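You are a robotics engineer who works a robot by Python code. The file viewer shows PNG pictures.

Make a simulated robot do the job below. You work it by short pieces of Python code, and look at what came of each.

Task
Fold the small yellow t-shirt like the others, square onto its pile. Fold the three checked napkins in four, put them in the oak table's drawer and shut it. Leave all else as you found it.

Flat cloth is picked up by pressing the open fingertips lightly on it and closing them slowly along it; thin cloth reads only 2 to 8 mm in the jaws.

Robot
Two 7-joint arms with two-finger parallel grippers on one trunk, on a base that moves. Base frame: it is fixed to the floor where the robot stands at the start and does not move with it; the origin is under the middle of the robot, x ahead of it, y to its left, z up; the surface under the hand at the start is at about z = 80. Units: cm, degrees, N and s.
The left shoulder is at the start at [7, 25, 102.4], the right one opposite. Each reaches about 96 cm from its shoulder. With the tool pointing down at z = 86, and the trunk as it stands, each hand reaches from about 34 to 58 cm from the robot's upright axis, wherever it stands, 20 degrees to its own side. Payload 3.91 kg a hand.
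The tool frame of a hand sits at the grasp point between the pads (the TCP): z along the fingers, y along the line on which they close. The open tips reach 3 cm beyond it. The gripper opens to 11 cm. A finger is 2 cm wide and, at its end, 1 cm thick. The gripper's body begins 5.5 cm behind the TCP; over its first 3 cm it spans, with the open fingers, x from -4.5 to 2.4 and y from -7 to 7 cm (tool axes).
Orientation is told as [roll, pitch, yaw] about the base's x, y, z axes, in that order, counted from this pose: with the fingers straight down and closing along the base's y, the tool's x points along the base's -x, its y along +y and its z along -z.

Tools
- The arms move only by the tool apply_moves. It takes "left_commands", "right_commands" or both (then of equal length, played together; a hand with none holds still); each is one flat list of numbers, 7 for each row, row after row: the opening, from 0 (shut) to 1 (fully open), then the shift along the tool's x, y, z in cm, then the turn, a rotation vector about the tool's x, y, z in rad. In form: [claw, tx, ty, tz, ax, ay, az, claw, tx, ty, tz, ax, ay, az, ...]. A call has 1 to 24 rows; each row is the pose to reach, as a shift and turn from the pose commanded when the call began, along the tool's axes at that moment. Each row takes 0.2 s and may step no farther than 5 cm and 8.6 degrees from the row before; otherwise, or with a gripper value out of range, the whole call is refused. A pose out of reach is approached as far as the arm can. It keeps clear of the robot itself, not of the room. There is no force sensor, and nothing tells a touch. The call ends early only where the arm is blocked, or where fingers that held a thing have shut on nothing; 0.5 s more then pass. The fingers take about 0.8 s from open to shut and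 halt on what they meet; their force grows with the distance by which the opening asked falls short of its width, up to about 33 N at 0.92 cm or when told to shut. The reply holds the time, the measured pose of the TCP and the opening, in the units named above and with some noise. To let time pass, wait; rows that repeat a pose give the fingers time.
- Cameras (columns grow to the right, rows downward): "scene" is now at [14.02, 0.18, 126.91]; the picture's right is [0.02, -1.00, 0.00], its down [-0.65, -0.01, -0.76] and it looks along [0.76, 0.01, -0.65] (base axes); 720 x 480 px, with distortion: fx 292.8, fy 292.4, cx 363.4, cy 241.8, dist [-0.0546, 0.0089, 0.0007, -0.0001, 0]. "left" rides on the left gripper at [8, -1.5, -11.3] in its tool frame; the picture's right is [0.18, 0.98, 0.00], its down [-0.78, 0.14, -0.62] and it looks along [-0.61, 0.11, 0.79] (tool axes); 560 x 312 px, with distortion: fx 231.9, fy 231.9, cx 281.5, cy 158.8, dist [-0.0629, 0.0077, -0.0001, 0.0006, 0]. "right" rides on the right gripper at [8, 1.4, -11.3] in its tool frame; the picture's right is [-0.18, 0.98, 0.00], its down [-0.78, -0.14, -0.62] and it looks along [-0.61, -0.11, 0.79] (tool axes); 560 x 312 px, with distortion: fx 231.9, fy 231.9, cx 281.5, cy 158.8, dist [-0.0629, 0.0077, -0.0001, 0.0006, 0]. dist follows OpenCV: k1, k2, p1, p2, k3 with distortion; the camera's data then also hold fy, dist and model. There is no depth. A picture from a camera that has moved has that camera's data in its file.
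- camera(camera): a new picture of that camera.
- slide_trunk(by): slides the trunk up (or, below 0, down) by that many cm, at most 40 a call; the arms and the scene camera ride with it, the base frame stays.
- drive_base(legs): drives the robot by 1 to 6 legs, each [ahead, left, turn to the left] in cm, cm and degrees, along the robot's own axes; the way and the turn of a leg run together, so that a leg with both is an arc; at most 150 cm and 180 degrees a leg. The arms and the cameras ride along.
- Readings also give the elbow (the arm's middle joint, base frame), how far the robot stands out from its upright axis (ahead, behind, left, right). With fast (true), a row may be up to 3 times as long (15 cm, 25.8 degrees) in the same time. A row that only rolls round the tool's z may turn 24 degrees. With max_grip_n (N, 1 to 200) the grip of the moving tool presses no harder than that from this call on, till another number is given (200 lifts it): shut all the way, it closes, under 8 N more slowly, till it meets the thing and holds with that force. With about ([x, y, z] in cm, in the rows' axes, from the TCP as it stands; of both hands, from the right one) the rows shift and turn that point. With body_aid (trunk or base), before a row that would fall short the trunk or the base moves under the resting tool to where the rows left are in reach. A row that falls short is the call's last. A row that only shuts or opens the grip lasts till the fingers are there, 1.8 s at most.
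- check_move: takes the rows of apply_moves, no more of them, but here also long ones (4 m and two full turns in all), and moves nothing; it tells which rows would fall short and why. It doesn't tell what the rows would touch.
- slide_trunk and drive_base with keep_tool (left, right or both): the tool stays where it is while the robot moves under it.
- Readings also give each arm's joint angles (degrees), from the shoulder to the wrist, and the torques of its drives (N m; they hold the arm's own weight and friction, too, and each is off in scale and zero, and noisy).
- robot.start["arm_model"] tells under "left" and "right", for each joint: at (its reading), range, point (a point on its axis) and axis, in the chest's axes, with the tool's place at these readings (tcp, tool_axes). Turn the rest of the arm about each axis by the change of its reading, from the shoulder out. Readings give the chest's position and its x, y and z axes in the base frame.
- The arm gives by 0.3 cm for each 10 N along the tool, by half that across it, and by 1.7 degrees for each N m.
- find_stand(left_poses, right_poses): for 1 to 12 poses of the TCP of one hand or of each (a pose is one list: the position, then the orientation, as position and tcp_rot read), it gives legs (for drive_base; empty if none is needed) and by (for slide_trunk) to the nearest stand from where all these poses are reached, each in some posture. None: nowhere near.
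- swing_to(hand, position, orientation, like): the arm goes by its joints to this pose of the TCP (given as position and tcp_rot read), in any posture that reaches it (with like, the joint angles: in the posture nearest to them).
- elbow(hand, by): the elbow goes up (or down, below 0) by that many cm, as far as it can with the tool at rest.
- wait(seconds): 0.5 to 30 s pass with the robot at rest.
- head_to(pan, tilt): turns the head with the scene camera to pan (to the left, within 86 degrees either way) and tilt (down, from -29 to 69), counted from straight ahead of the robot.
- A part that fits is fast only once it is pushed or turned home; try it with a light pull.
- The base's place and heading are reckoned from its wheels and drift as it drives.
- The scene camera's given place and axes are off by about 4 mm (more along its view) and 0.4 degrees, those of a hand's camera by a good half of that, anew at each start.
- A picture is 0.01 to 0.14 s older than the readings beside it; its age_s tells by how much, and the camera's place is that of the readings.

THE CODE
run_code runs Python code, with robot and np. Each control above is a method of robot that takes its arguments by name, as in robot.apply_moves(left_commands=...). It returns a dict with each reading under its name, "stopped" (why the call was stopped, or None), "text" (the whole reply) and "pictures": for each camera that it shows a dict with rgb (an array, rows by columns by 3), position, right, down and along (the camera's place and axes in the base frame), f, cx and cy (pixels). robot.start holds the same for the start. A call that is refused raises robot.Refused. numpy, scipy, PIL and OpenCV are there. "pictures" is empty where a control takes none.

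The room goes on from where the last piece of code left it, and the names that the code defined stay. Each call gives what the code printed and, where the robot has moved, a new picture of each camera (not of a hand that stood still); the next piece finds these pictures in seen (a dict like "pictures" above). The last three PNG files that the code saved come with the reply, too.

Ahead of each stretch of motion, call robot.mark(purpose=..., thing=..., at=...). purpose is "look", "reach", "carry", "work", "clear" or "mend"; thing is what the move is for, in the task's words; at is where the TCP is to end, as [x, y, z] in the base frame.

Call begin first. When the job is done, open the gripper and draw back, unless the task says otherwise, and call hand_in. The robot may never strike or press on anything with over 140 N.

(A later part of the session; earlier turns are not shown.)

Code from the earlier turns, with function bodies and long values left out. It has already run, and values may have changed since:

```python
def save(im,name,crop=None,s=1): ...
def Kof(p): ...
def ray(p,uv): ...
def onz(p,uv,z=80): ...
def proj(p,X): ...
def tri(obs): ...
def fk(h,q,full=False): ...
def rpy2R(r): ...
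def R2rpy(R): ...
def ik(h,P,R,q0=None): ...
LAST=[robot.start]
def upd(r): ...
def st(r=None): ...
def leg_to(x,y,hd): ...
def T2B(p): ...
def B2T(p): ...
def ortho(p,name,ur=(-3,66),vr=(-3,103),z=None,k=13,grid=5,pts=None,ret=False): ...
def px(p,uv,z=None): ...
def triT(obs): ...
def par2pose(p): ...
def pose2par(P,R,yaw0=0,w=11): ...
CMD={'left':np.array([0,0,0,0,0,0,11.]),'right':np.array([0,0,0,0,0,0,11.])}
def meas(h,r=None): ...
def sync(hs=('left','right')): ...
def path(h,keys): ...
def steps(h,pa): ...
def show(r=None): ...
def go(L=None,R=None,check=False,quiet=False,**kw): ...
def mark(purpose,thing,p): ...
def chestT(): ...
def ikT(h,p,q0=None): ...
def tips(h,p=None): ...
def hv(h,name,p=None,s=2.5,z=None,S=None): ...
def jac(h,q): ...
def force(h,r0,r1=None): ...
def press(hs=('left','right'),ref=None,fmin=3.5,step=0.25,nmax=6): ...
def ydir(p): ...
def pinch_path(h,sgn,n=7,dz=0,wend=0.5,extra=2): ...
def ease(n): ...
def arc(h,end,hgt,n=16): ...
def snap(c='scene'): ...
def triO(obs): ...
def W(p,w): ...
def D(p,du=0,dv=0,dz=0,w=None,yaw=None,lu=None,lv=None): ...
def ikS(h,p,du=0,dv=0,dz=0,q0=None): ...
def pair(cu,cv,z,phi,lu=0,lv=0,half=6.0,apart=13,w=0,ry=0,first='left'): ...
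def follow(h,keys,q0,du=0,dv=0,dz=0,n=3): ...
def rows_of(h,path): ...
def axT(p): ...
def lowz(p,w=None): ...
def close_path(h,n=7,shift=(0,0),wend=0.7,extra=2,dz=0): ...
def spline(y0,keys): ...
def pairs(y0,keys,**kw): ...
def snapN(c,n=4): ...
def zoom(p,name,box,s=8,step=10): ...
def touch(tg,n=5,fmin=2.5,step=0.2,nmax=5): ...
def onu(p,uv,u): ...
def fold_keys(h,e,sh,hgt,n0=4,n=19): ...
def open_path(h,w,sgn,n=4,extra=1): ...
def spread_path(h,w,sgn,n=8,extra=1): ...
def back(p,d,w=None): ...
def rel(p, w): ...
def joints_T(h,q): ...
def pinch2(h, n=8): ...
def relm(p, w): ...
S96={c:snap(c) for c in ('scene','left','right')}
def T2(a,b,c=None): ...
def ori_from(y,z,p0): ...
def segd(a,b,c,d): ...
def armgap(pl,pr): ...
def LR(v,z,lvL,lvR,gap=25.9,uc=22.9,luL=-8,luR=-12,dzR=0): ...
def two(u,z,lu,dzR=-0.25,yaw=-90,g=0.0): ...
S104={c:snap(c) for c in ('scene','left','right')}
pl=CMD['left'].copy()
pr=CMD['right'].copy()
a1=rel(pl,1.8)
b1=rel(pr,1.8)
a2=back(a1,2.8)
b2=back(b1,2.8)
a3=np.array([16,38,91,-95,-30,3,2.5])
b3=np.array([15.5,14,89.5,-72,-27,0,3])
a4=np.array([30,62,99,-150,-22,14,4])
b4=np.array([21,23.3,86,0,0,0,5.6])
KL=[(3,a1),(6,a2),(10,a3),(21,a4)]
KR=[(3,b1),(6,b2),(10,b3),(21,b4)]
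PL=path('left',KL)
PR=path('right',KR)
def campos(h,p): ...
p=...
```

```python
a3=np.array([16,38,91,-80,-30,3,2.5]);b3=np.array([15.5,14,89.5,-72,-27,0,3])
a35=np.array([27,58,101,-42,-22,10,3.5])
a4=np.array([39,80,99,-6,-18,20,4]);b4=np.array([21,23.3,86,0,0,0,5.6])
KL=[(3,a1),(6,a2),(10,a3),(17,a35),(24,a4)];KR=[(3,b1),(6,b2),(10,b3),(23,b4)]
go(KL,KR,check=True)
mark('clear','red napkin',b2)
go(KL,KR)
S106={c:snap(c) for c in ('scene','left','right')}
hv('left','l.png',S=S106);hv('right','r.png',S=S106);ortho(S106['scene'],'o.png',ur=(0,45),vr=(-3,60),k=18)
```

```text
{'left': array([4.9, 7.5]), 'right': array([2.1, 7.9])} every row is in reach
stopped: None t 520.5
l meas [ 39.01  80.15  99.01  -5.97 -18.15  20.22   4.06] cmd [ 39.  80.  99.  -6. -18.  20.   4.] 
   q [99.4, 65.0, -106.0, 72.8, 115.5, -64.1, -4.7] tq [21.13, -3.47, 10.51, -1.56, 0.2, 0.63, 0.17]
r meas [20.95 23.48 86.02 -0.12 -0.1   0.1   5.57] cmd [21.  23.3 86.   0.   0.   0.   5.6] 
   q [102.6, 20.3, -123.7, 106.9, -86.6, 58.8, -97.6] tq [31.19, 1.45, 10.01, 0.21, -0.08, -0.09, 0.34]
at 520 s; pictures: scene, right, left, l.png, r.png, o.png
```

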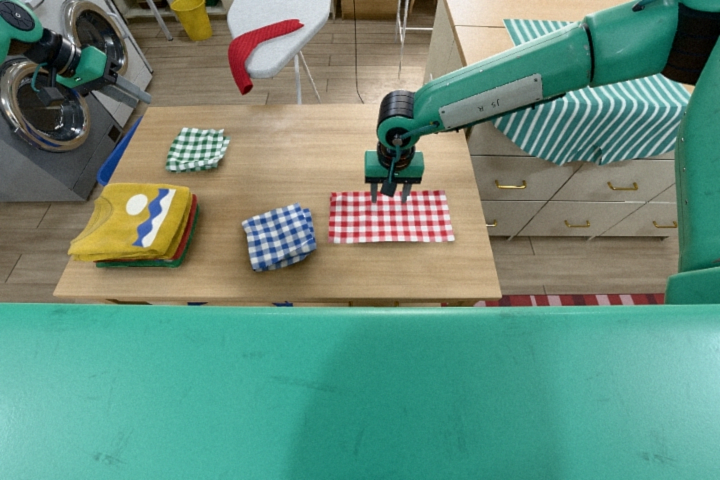

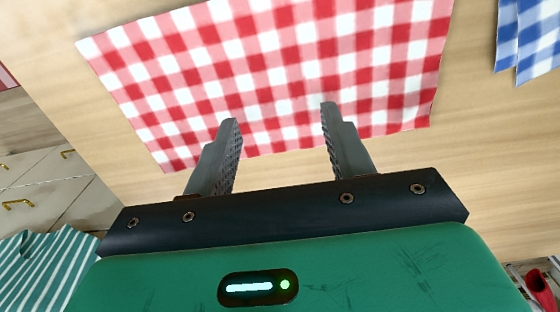

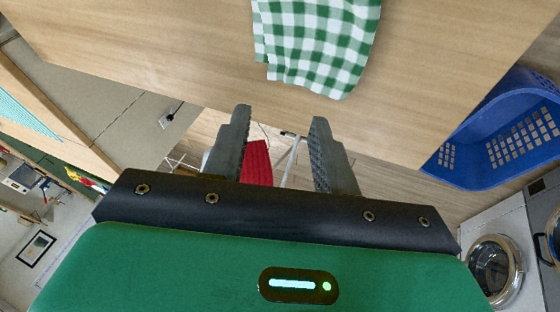

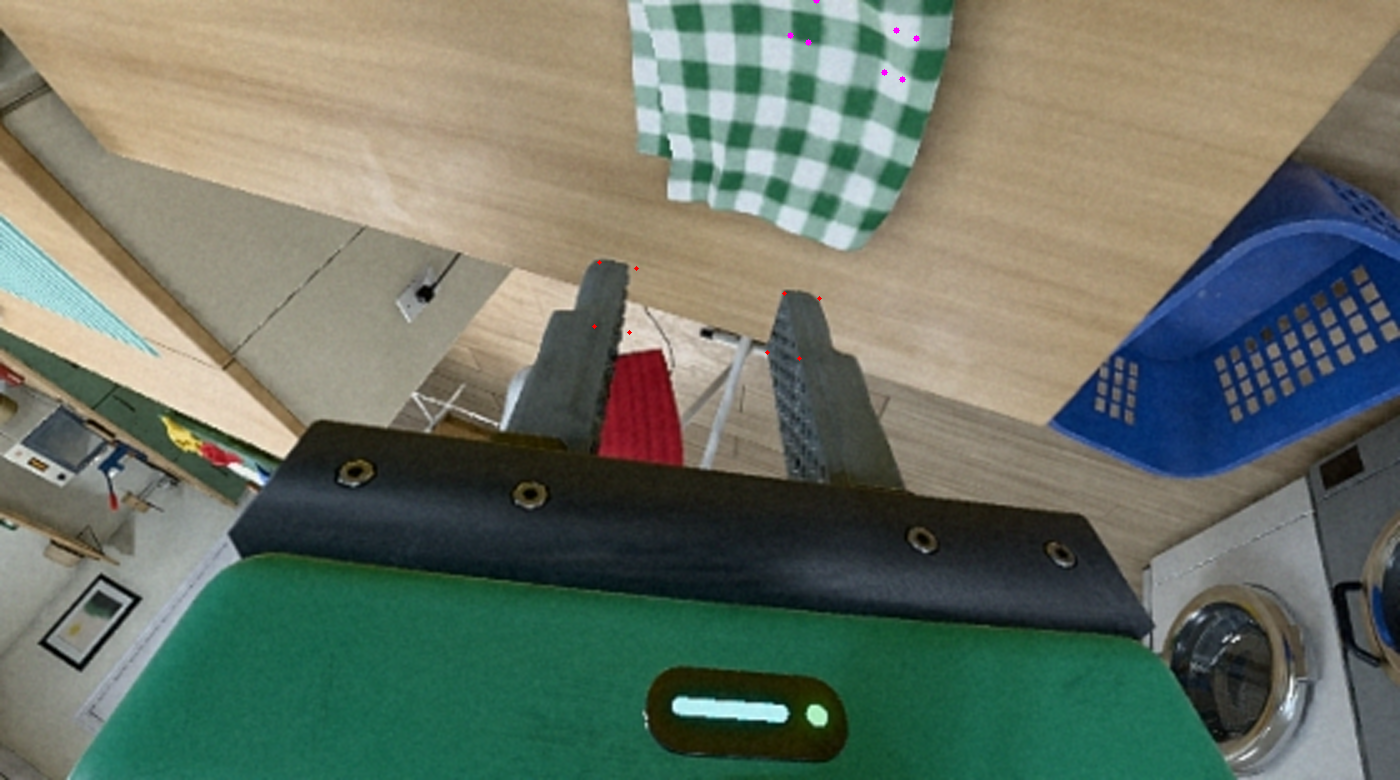

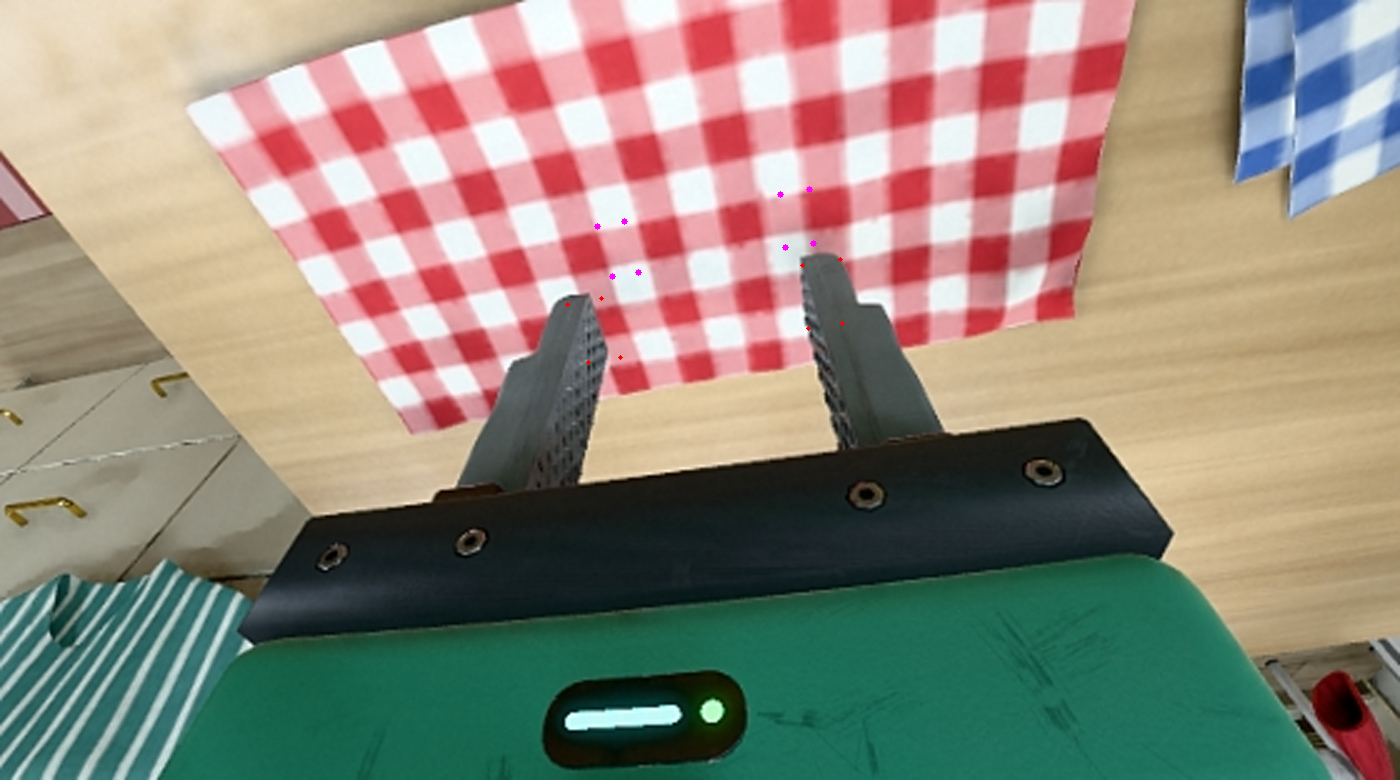

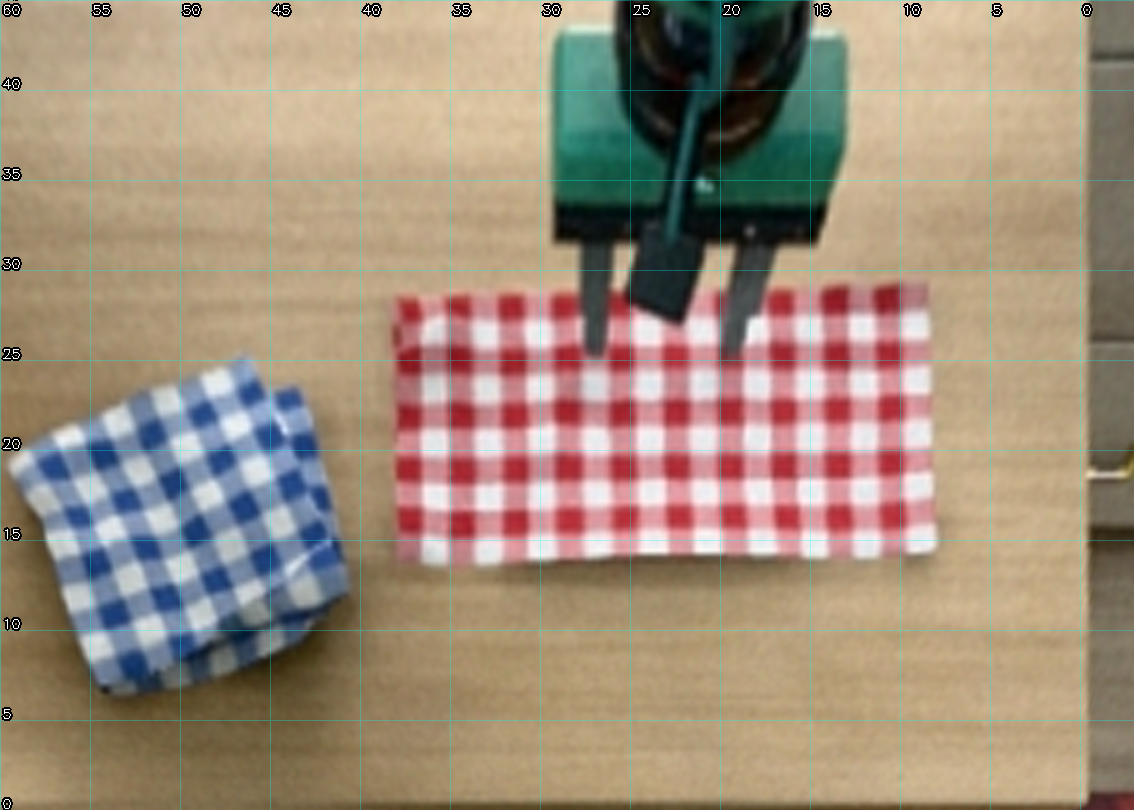

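```python
ortho(S106['right'],'o.png',ur=(10,33),vr=(4,42),k=32,z=80.6,grid=1)
for q in ((188,106),(413,432),(1073,316)): print(px(S106['right'],(q[0]/2.5-.3,q[1]/2.5-.3),80.6))
```

```text
[13.2   7.72 80.6 ]
[27.65  8.51 80.6 ]
[26.66 37.32 80.6 ]
at 520 s; pictures: o.png
```

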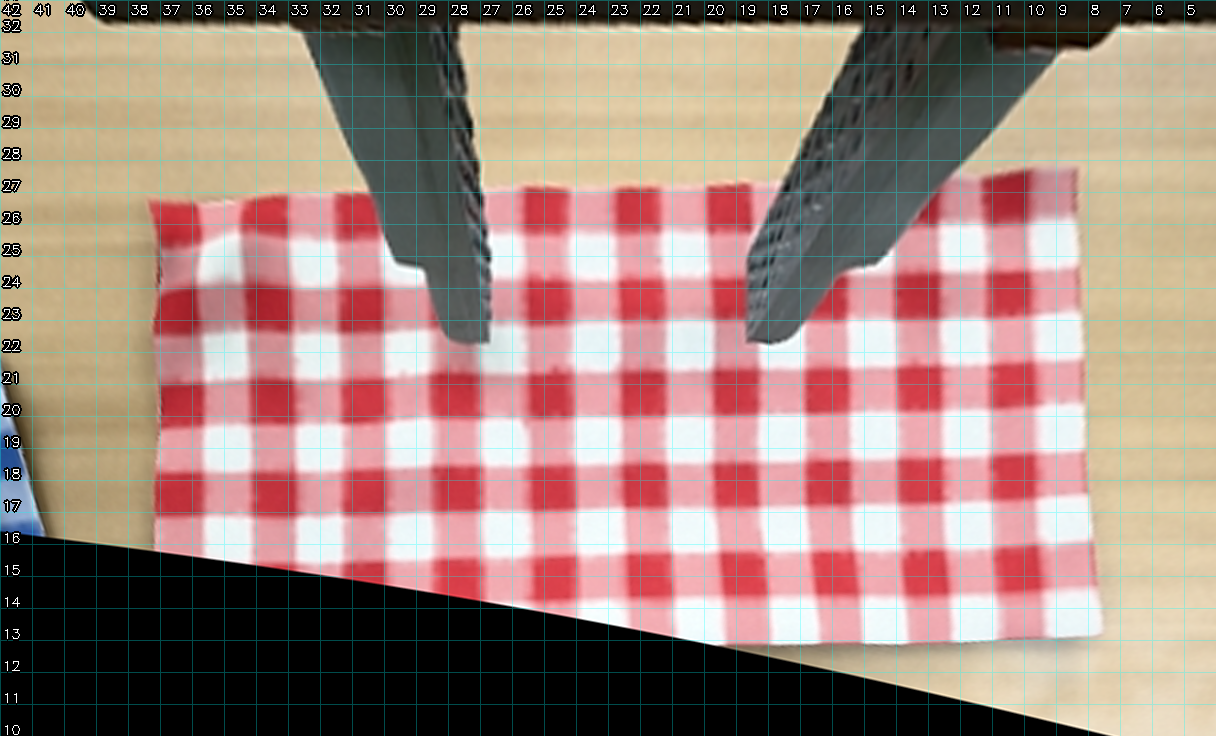

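```python
tg={'right':np.array([20.3,22.65,79.75,1.5,0,0,5.6])}
mark('reach','red napkin',tg['right'])
ref=touch(tg,n=6)
P=pinch_path('right',0,n=7,extra=1);P[:,0]+=np.linspace(-0.0,0.0,len(P));P[:,2]+=np.linspace(0.01,0.07,len(P))
go(None,P)
S107={c:snap(c) for c in ('scene','right')}
hv('right','r.png',S=S107);ortho(S107['scene'],'o.png',ur=(0,45),vr=(-3,60),k=18)
```

```text
right z 79.94 [ 0.71 -0.35  4.89]
stopped: None t 525.0
l meas [ 39.    80.16  99.    -5.97 -18.15  20.22   4.06] cmd [ 39.  80.  99.  -6. -18.  20.   4.] 
   q [99.4, 64.9, -106.0, 72.8, 115.5, -64.1, -4.7] tq [21.45, -2.61, 10.84, -1.12, 0.21, 0.73, 0.1]
r meas [20.26 22.8  79.94  1.48  0.   -0.1   0.19] cmd [20.3  22.65 79.82  1.5   0.    0.    0.  ] 
   q [97.3, 19.2, -127.4, 105.0, -92.4, 54.3, -97.0] tq [29.53, -0.31, 8.76, 1.47, 0.03, -0.18, 0.29]
at 525 s; pictures: scene, right, r.png, o.png
```

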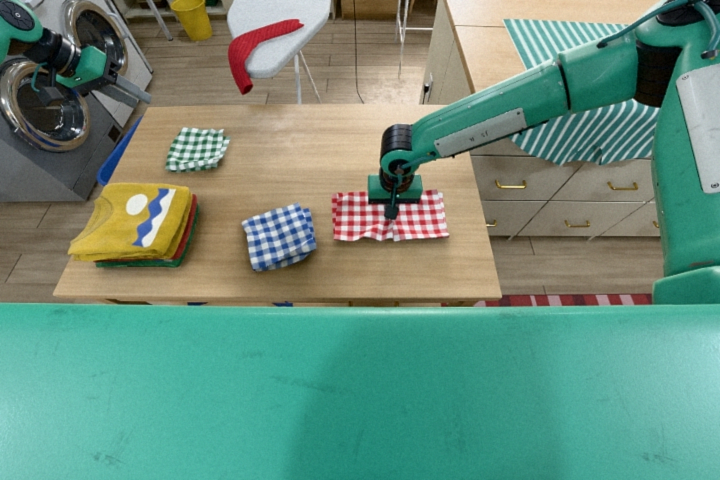

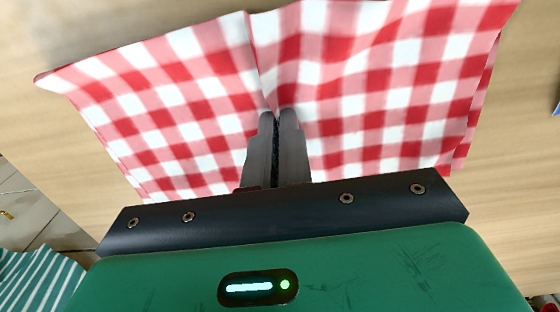

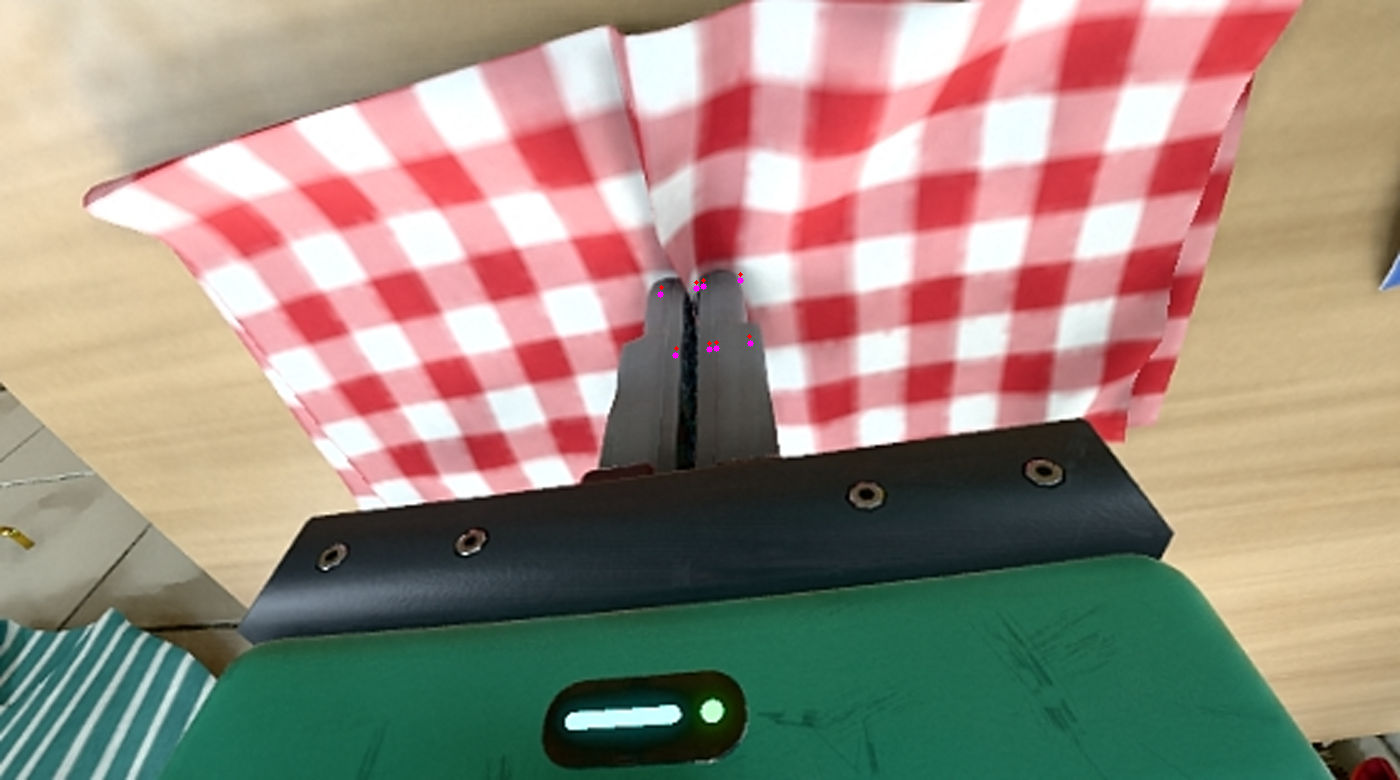

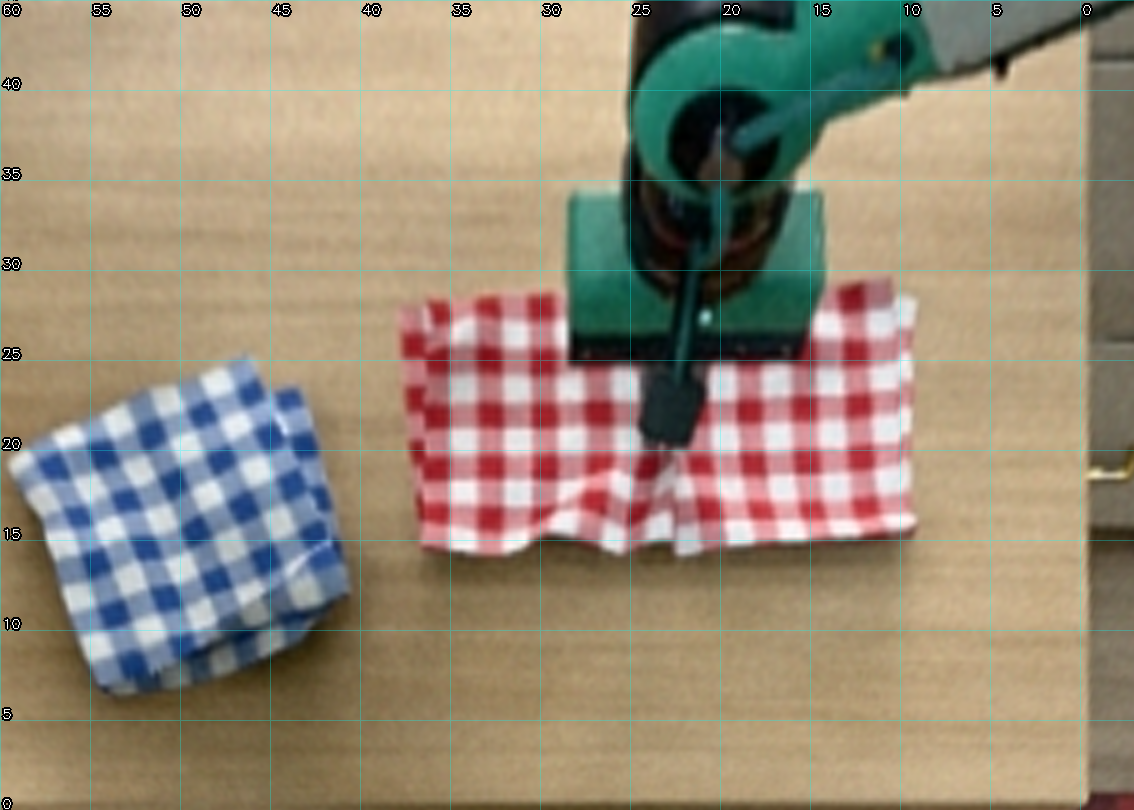

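```python
ortho(S107['right'],'o0.png',ur=(10,33),vr=(4,42),k=28,z=80.6,grid=1)
mark('work','red napkin',D(CMD['right'],dz=3))
go(None,[(4,D(CMD['right'],dz=3.0))])
S108={c:snap(c) for c in ('scene','right','left')}
hv('right','r.png',S=S108);ortho(S108['scene'],'o.png',ur=(5,35),vr=(0,45),k=26)
```

```text
stopped: None t 526.1
l meas [ 39.    80.18  99.01  -5.98 -18.14  20.32   4.06] cmd [ 39.  80.  99.  -6. -18.  20.   4.] 
   q [99.4, 65.0, -106.0, 72.8, 115.5, -64.1, -4.7] tq [20.43, -3.39, 10.94, -1.6, 0.3, 0.68, 0.01]
r meas [20.25 22.81 82.83  1.48  0.1  -0.1   0.19] cmd [20.3  22.65 82.82  1.5   0.    0.    0.  ] 
   q [99.9, 20.3, -125.7, 106.8, -90.0, 56.4, -97.8] tq [31.56, -0.3, 9.65, 0.13, 0.06, 0.0, 0.21]
at 526 s; pictures: scene, right, o0.png, r.png, o.png
```

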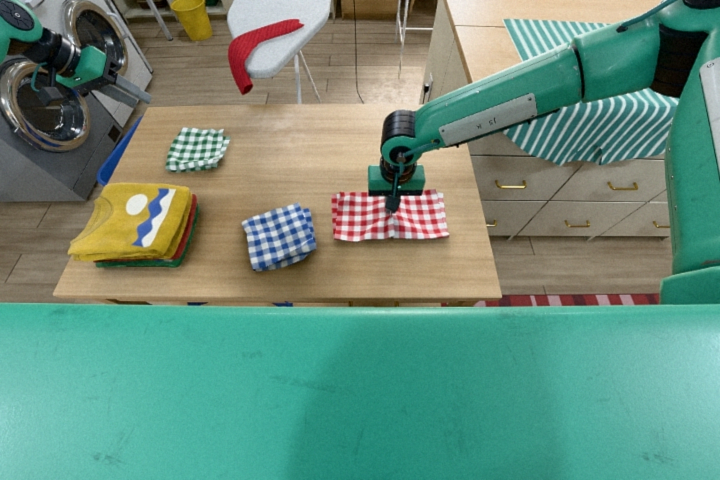

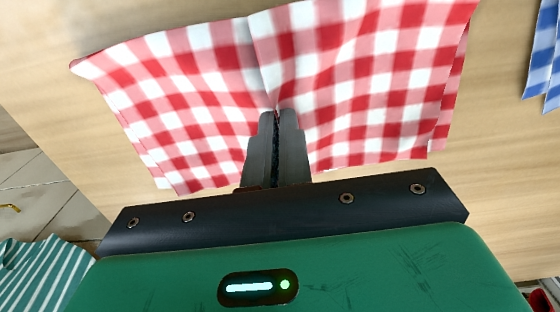

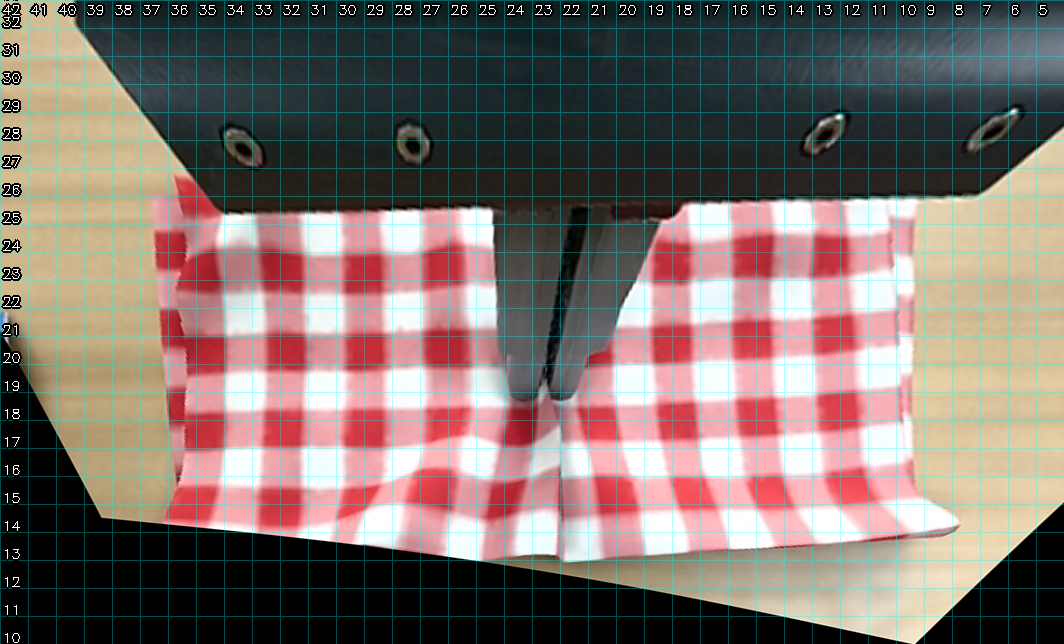

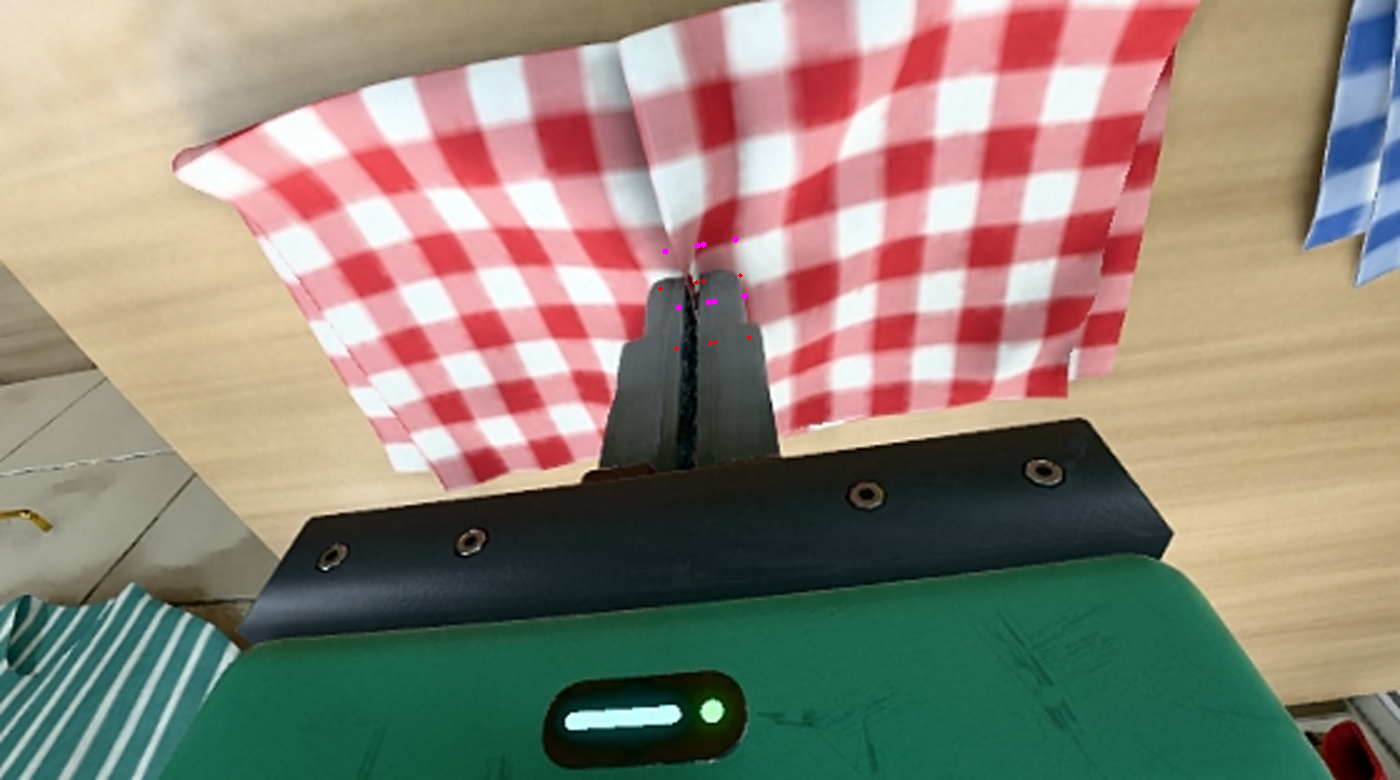

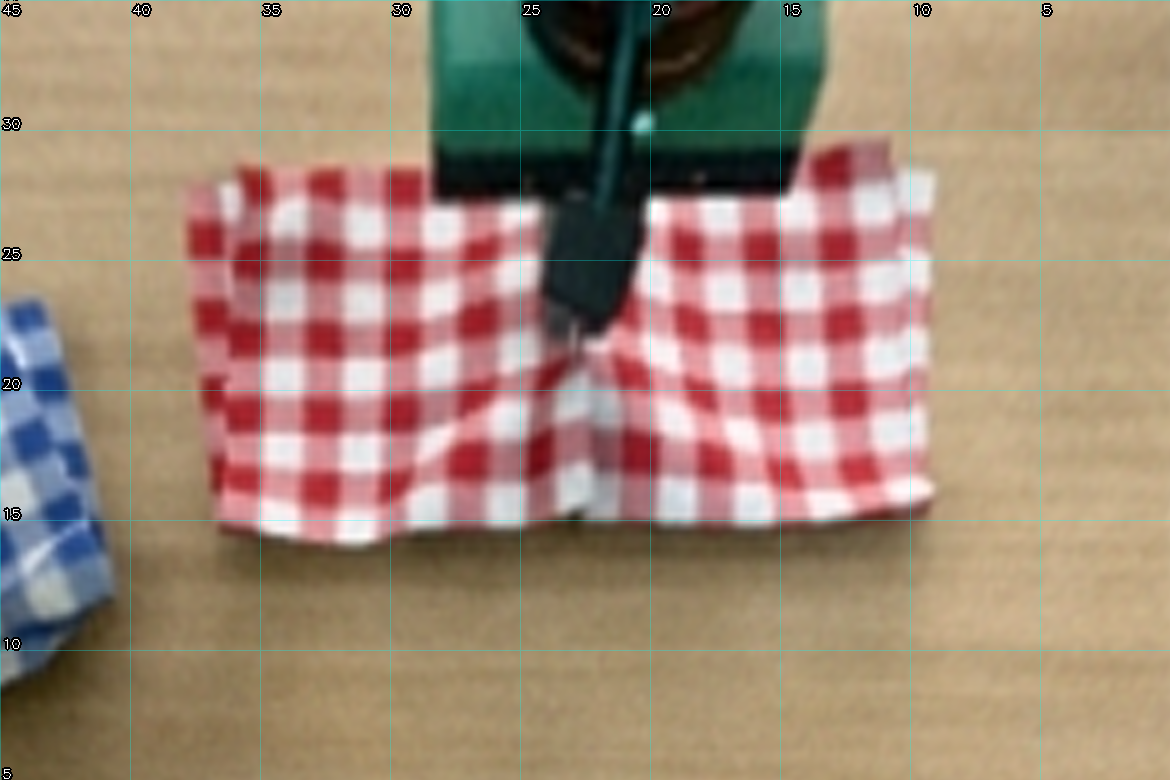

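```python
import linecache
ks=sorted([k for k in linecache.cache if k.startswith('code')],key=lambda s:int(s[4:]))
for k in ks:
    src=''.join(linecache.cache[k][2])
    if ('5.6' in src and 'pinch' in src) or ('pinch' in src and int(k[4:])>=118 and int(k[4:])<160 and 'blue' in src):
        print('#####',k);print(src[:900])
```

```text
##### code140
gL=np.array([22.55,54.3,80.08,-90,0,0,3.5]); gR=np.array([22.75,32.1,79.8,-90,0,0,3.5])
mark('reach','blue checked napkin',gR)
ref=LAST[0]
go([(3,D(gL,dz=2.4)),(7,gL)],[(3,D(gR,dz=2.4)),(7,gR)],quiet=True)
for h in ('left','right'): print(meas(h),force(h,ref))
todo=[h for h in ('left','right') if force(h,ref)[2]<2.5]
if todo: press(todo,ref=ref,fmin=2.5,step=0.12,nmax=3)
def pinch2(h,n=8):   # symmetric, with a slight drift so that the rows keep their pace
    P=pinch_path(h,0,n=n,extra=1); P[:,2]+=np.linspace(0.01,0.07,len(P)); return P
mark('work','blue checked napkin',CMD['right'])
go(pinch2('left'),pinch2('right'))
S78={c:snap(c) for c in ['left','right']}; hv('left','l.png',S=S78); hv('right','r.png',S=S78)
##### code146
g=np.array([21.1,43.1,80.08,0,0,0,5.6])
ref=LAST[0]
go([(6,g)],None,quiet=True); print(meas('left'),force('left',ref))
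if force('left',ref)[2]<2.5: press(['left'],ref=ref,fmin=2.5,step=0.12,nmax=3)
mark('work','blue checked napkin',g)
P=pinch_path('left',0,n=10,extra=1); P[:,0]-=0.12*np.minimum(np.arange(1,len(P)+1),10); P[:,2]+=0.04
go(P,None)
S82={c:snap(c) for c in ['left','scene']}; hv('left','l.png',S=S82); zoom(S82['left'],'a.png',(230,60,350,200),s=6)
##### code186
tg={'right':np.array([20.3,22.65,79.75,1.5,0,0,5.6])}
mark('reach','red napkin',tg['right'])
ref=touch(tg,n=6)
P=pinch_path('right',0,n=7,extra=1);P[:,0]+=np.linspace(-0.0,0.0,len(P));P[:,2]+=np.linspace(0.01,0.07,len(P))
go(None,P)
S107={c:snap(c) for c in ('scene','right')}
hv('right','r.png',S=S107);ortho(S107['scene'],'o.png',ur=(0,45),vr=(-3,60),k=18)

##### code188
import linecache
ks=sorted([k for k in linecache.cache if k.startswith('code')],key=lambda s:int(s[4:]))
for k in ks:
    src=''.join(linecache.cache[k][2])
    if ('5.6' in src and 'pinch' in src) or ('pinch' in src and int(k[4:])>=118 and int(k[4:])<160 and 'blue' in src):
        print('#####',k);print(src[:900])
at 526 s; pictures: none, as the robot has not moved
```

```python
mark('mend','red napkin',[20.3,22.65,79.9])
ref=LAST[0]
p=np.array([20.3,22.65,79.88,1.5,0,0,0])
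go(None,[(4,p)],quiet=True);print(meas('right'),force('right',ref))
P=np.array([D(p,w=6.8*i/8,du=0.05*i) for i in range(1,9)]+[D(p,w=6.8,du=0.45)])
go(None,P);print(force('right',ref))
S109={c:snap(c) for c in ('scene','right')}
hv('right','r.png',S=S109);ortho(S109['scene'],'o.png',ur=(5,35),vr=(0,45),k=26);ortho(S109['right'],'o0.png',ur=(10,33),vr=(4,42),k=28,z=80.6,grid=1)
```

```text
Traceback (most recent call last):
  File "code190", line 1, in <module>
    mark('mend','red napkin',[20.3,22.65,79.9])
    ~~~~^^^^^^^^^^^^^^^^^^^^^^^^^^^^^^^^^^^^^^^
  File "code9", line 48, in mark
    def mark(purpose,thing,p): robot.mark(purpose=purpose,thing=thing,at=[float(x) for x in par2pose(np.array(p,float))[0]])
                                                                                            ~~~~~~~~^^^^^^^^^^^^^^^^^^^
  File "code9", line 4, in par2pose
    R=RT@Ro.from_rotvec(np.radians([-p[5],p[4],0])).as_matrix()@Ro.from_euler('z',p[3],degrees=True).as_matrix()@R0
                                     ~^^^
IndexError: index 5 is out of bounds for axis 0 with size 3
at 526 s; pictures: none, as the robot has not moved
```

```python
p=np.array([20.3,22.65,79.88,1.5,0,0,0])
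mark('mend','red napkin',p)
ref=LAST[0]
go(None,[(4,p)],quiet=True);print(meas('right'),force('right',ref))
P=np.array([D(p,w=6.8*i/8,du=0.05*i) for i in range(1,9)]+[D(p,w=6.8,du=0.45)])
go(None,P);print(force('right',ref))
S109={c:snap(c) for c in ('scene','right')}
hv('right','r.png',S=S109);ortho(S109['scene'],'o.png',ur=(5,35),vr=(0,45),k=26);ortho(S109['right'],'o0.png',ur=(10,33),vr=(4,42),k=28,z=80.6,grid=1)
```

```text
[20.22 22.81 79.96  1.48  0.11 -0.2   0.19] [0.9  1.03 0.42]
stopped: None t 530.1
l meas [ 39.    80.17  99.    -5.97 -18.15  20.22   4.06] cmd [ 39.  80.  99.  -6. -18.  20.   4.] 
   q [99.2, 64.9, -106.0, 72.8, 115.6, -63.9, -4.8] tq [20.82, -3.14, 10.83, -1.52, 0.24, 0.65, -0.02]
r meas [20.64 22.76 79.97  1.58  0.19  0.31  6.75] cmd [20.75 22.65 79.88  1.5   0.    0.    6.8 ] 
   q [97.1, 18.8, -127.4, 104.1, -91.8, 54.6, -97.9] tq [30.83, 0.71, 8.93, 0.93, -0.01, -0.04, 0.21]
[0.88 0.73 0.98]
at 530 s; pictures: scene, right, r.png, o.png, o0.png
```

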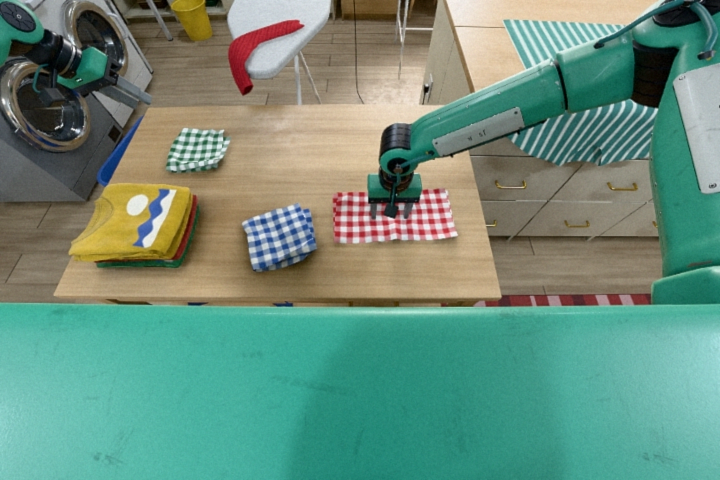

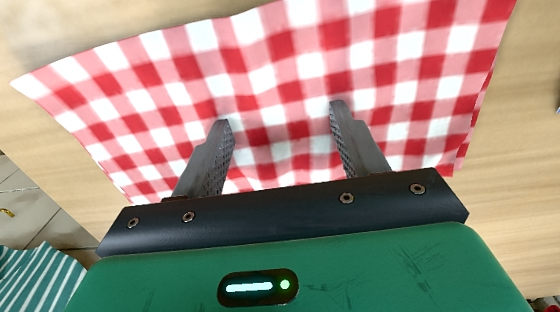

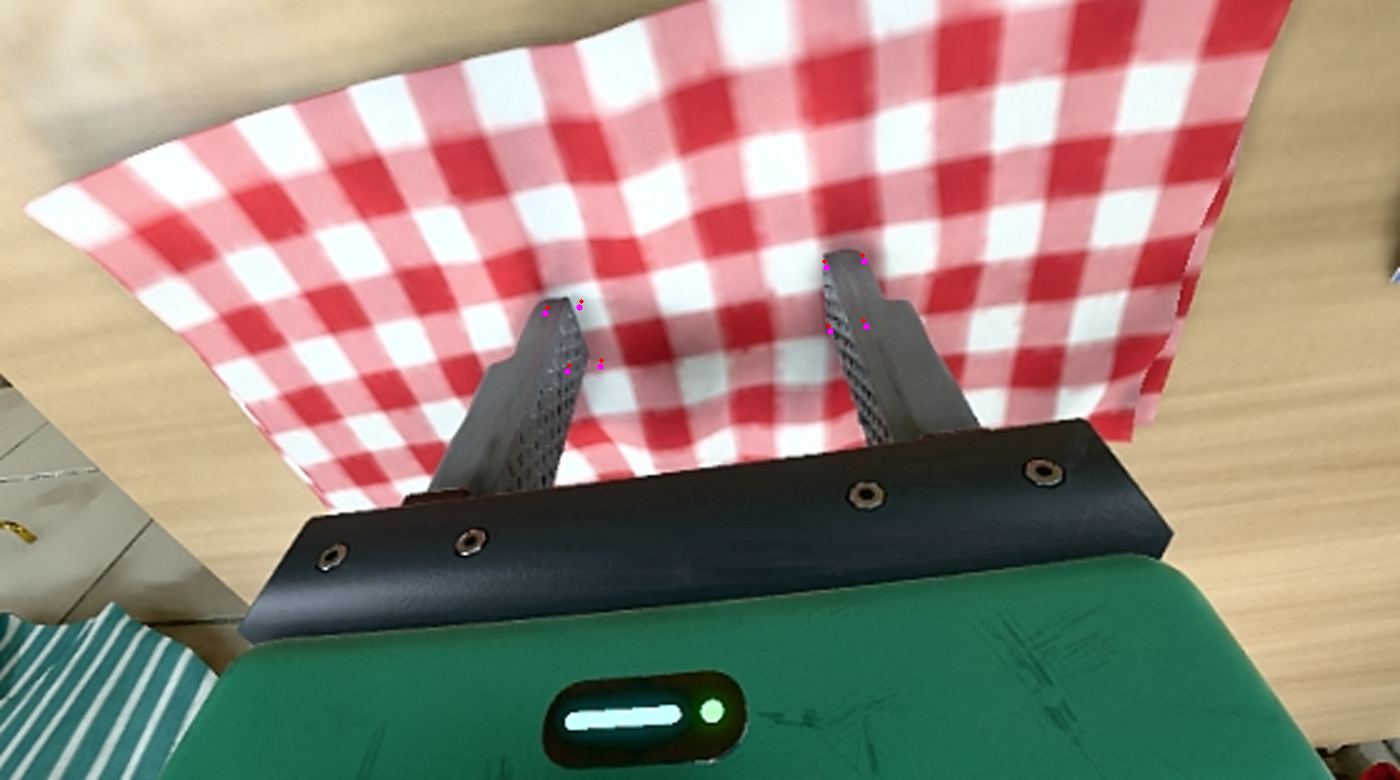

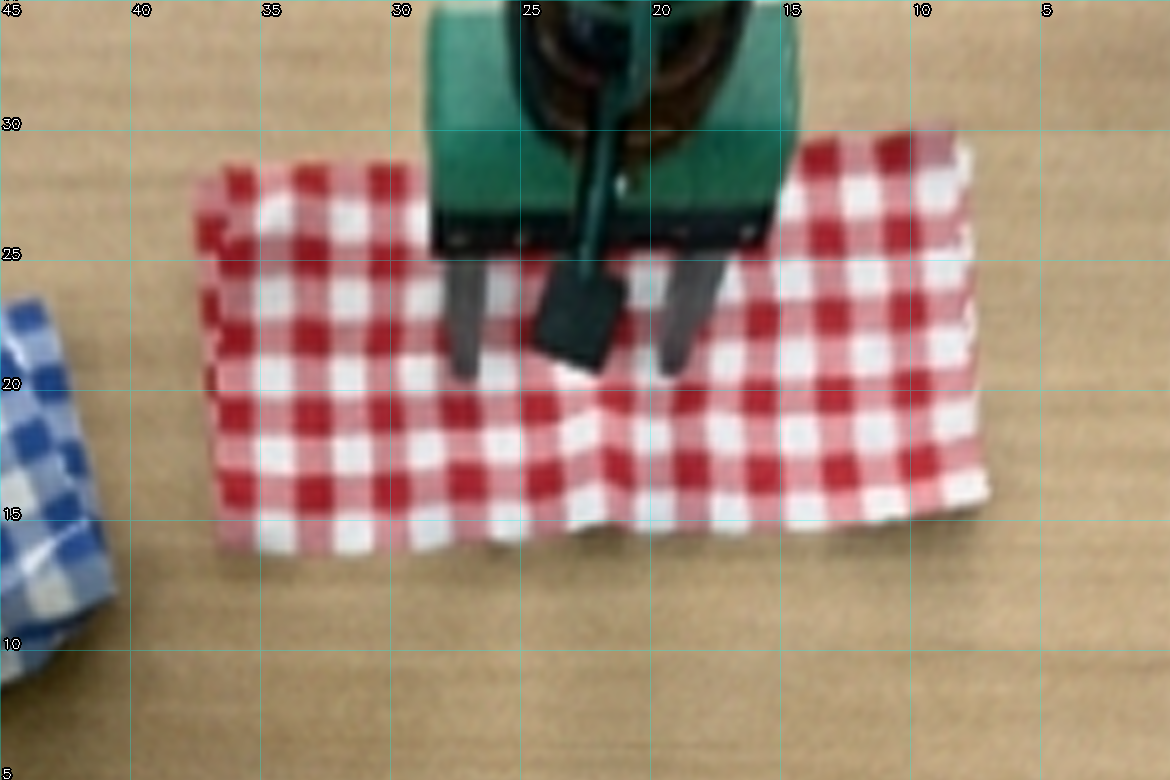

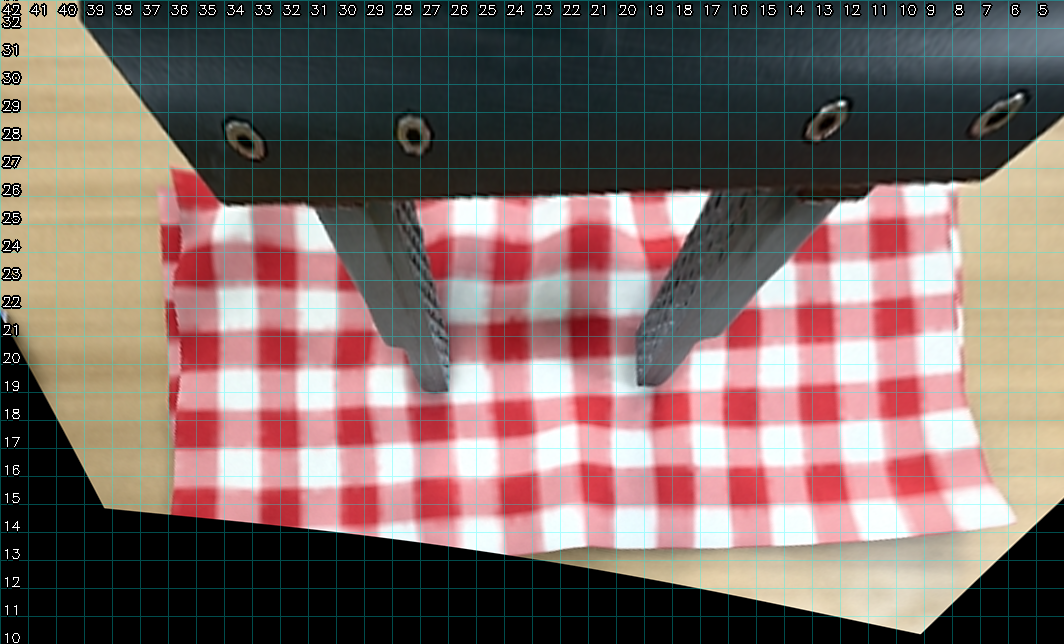

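```python
g=np.array([20.9,21.75,79.7,3.5,0,0,6.6])
mark('mend','red napkin',g)
go(None,[(2,D(CMD['right'],dz=0.7,dv=-0.2)),(4,D(g,dz=0.8)),(6,g)],quiet=True);print(meas('right'),force('right',ref))
P=pinch_path('right',0,n=14,extra=1); P[:,0]-=0.06*np.minimum(np.arange(1,len(P)+1),14); P[:,2]+=0.02
go(None,P)
S110={c:snap(c) for c in ('scene','right')}
hv('right','r.png',S=S110);ortho(S110['scene'],'o.png',ur=(5,35),vr=(0,45),k=26);ortho(S110['right'],'o0.png',ur=(10,33),vr=(4,42),k=28,z=80.6,grid=1)
```

```text
[20.83 21.89 79.97  3.28  0.08  0.31  6.53] [ 0.92 -0.19  5.78]
stopped: None t 542.2
l meas [ 39.    80.17  99.01  -5.97 -18.15  20.22   4.06] cmd [ 39.  80.  99.  -6. -18.  20.   4.] 
   q [99.2, 64.9, -106.0, 72.7, 115.6, -63.9, -4.8] tq [21.18, -2.65, 10.5, -1.41, 0.23, 0.71, 0.04]
r meas [20.08 21.89 79.96  3.48 -0.21  0.19  0.26] cmd [20.06 21.75 79.72  3.5   0.    0.    0.  ] 
   q [97.3, 20.2, -127.8, 105.8, -93.5, 54.3, -98.8] tq [27.52, -0.46, 7.35, 1.64, 0.24, -0.15, 0.21]
at 542 s; pictures: scene, right, r.png, o.png, o0.png
```

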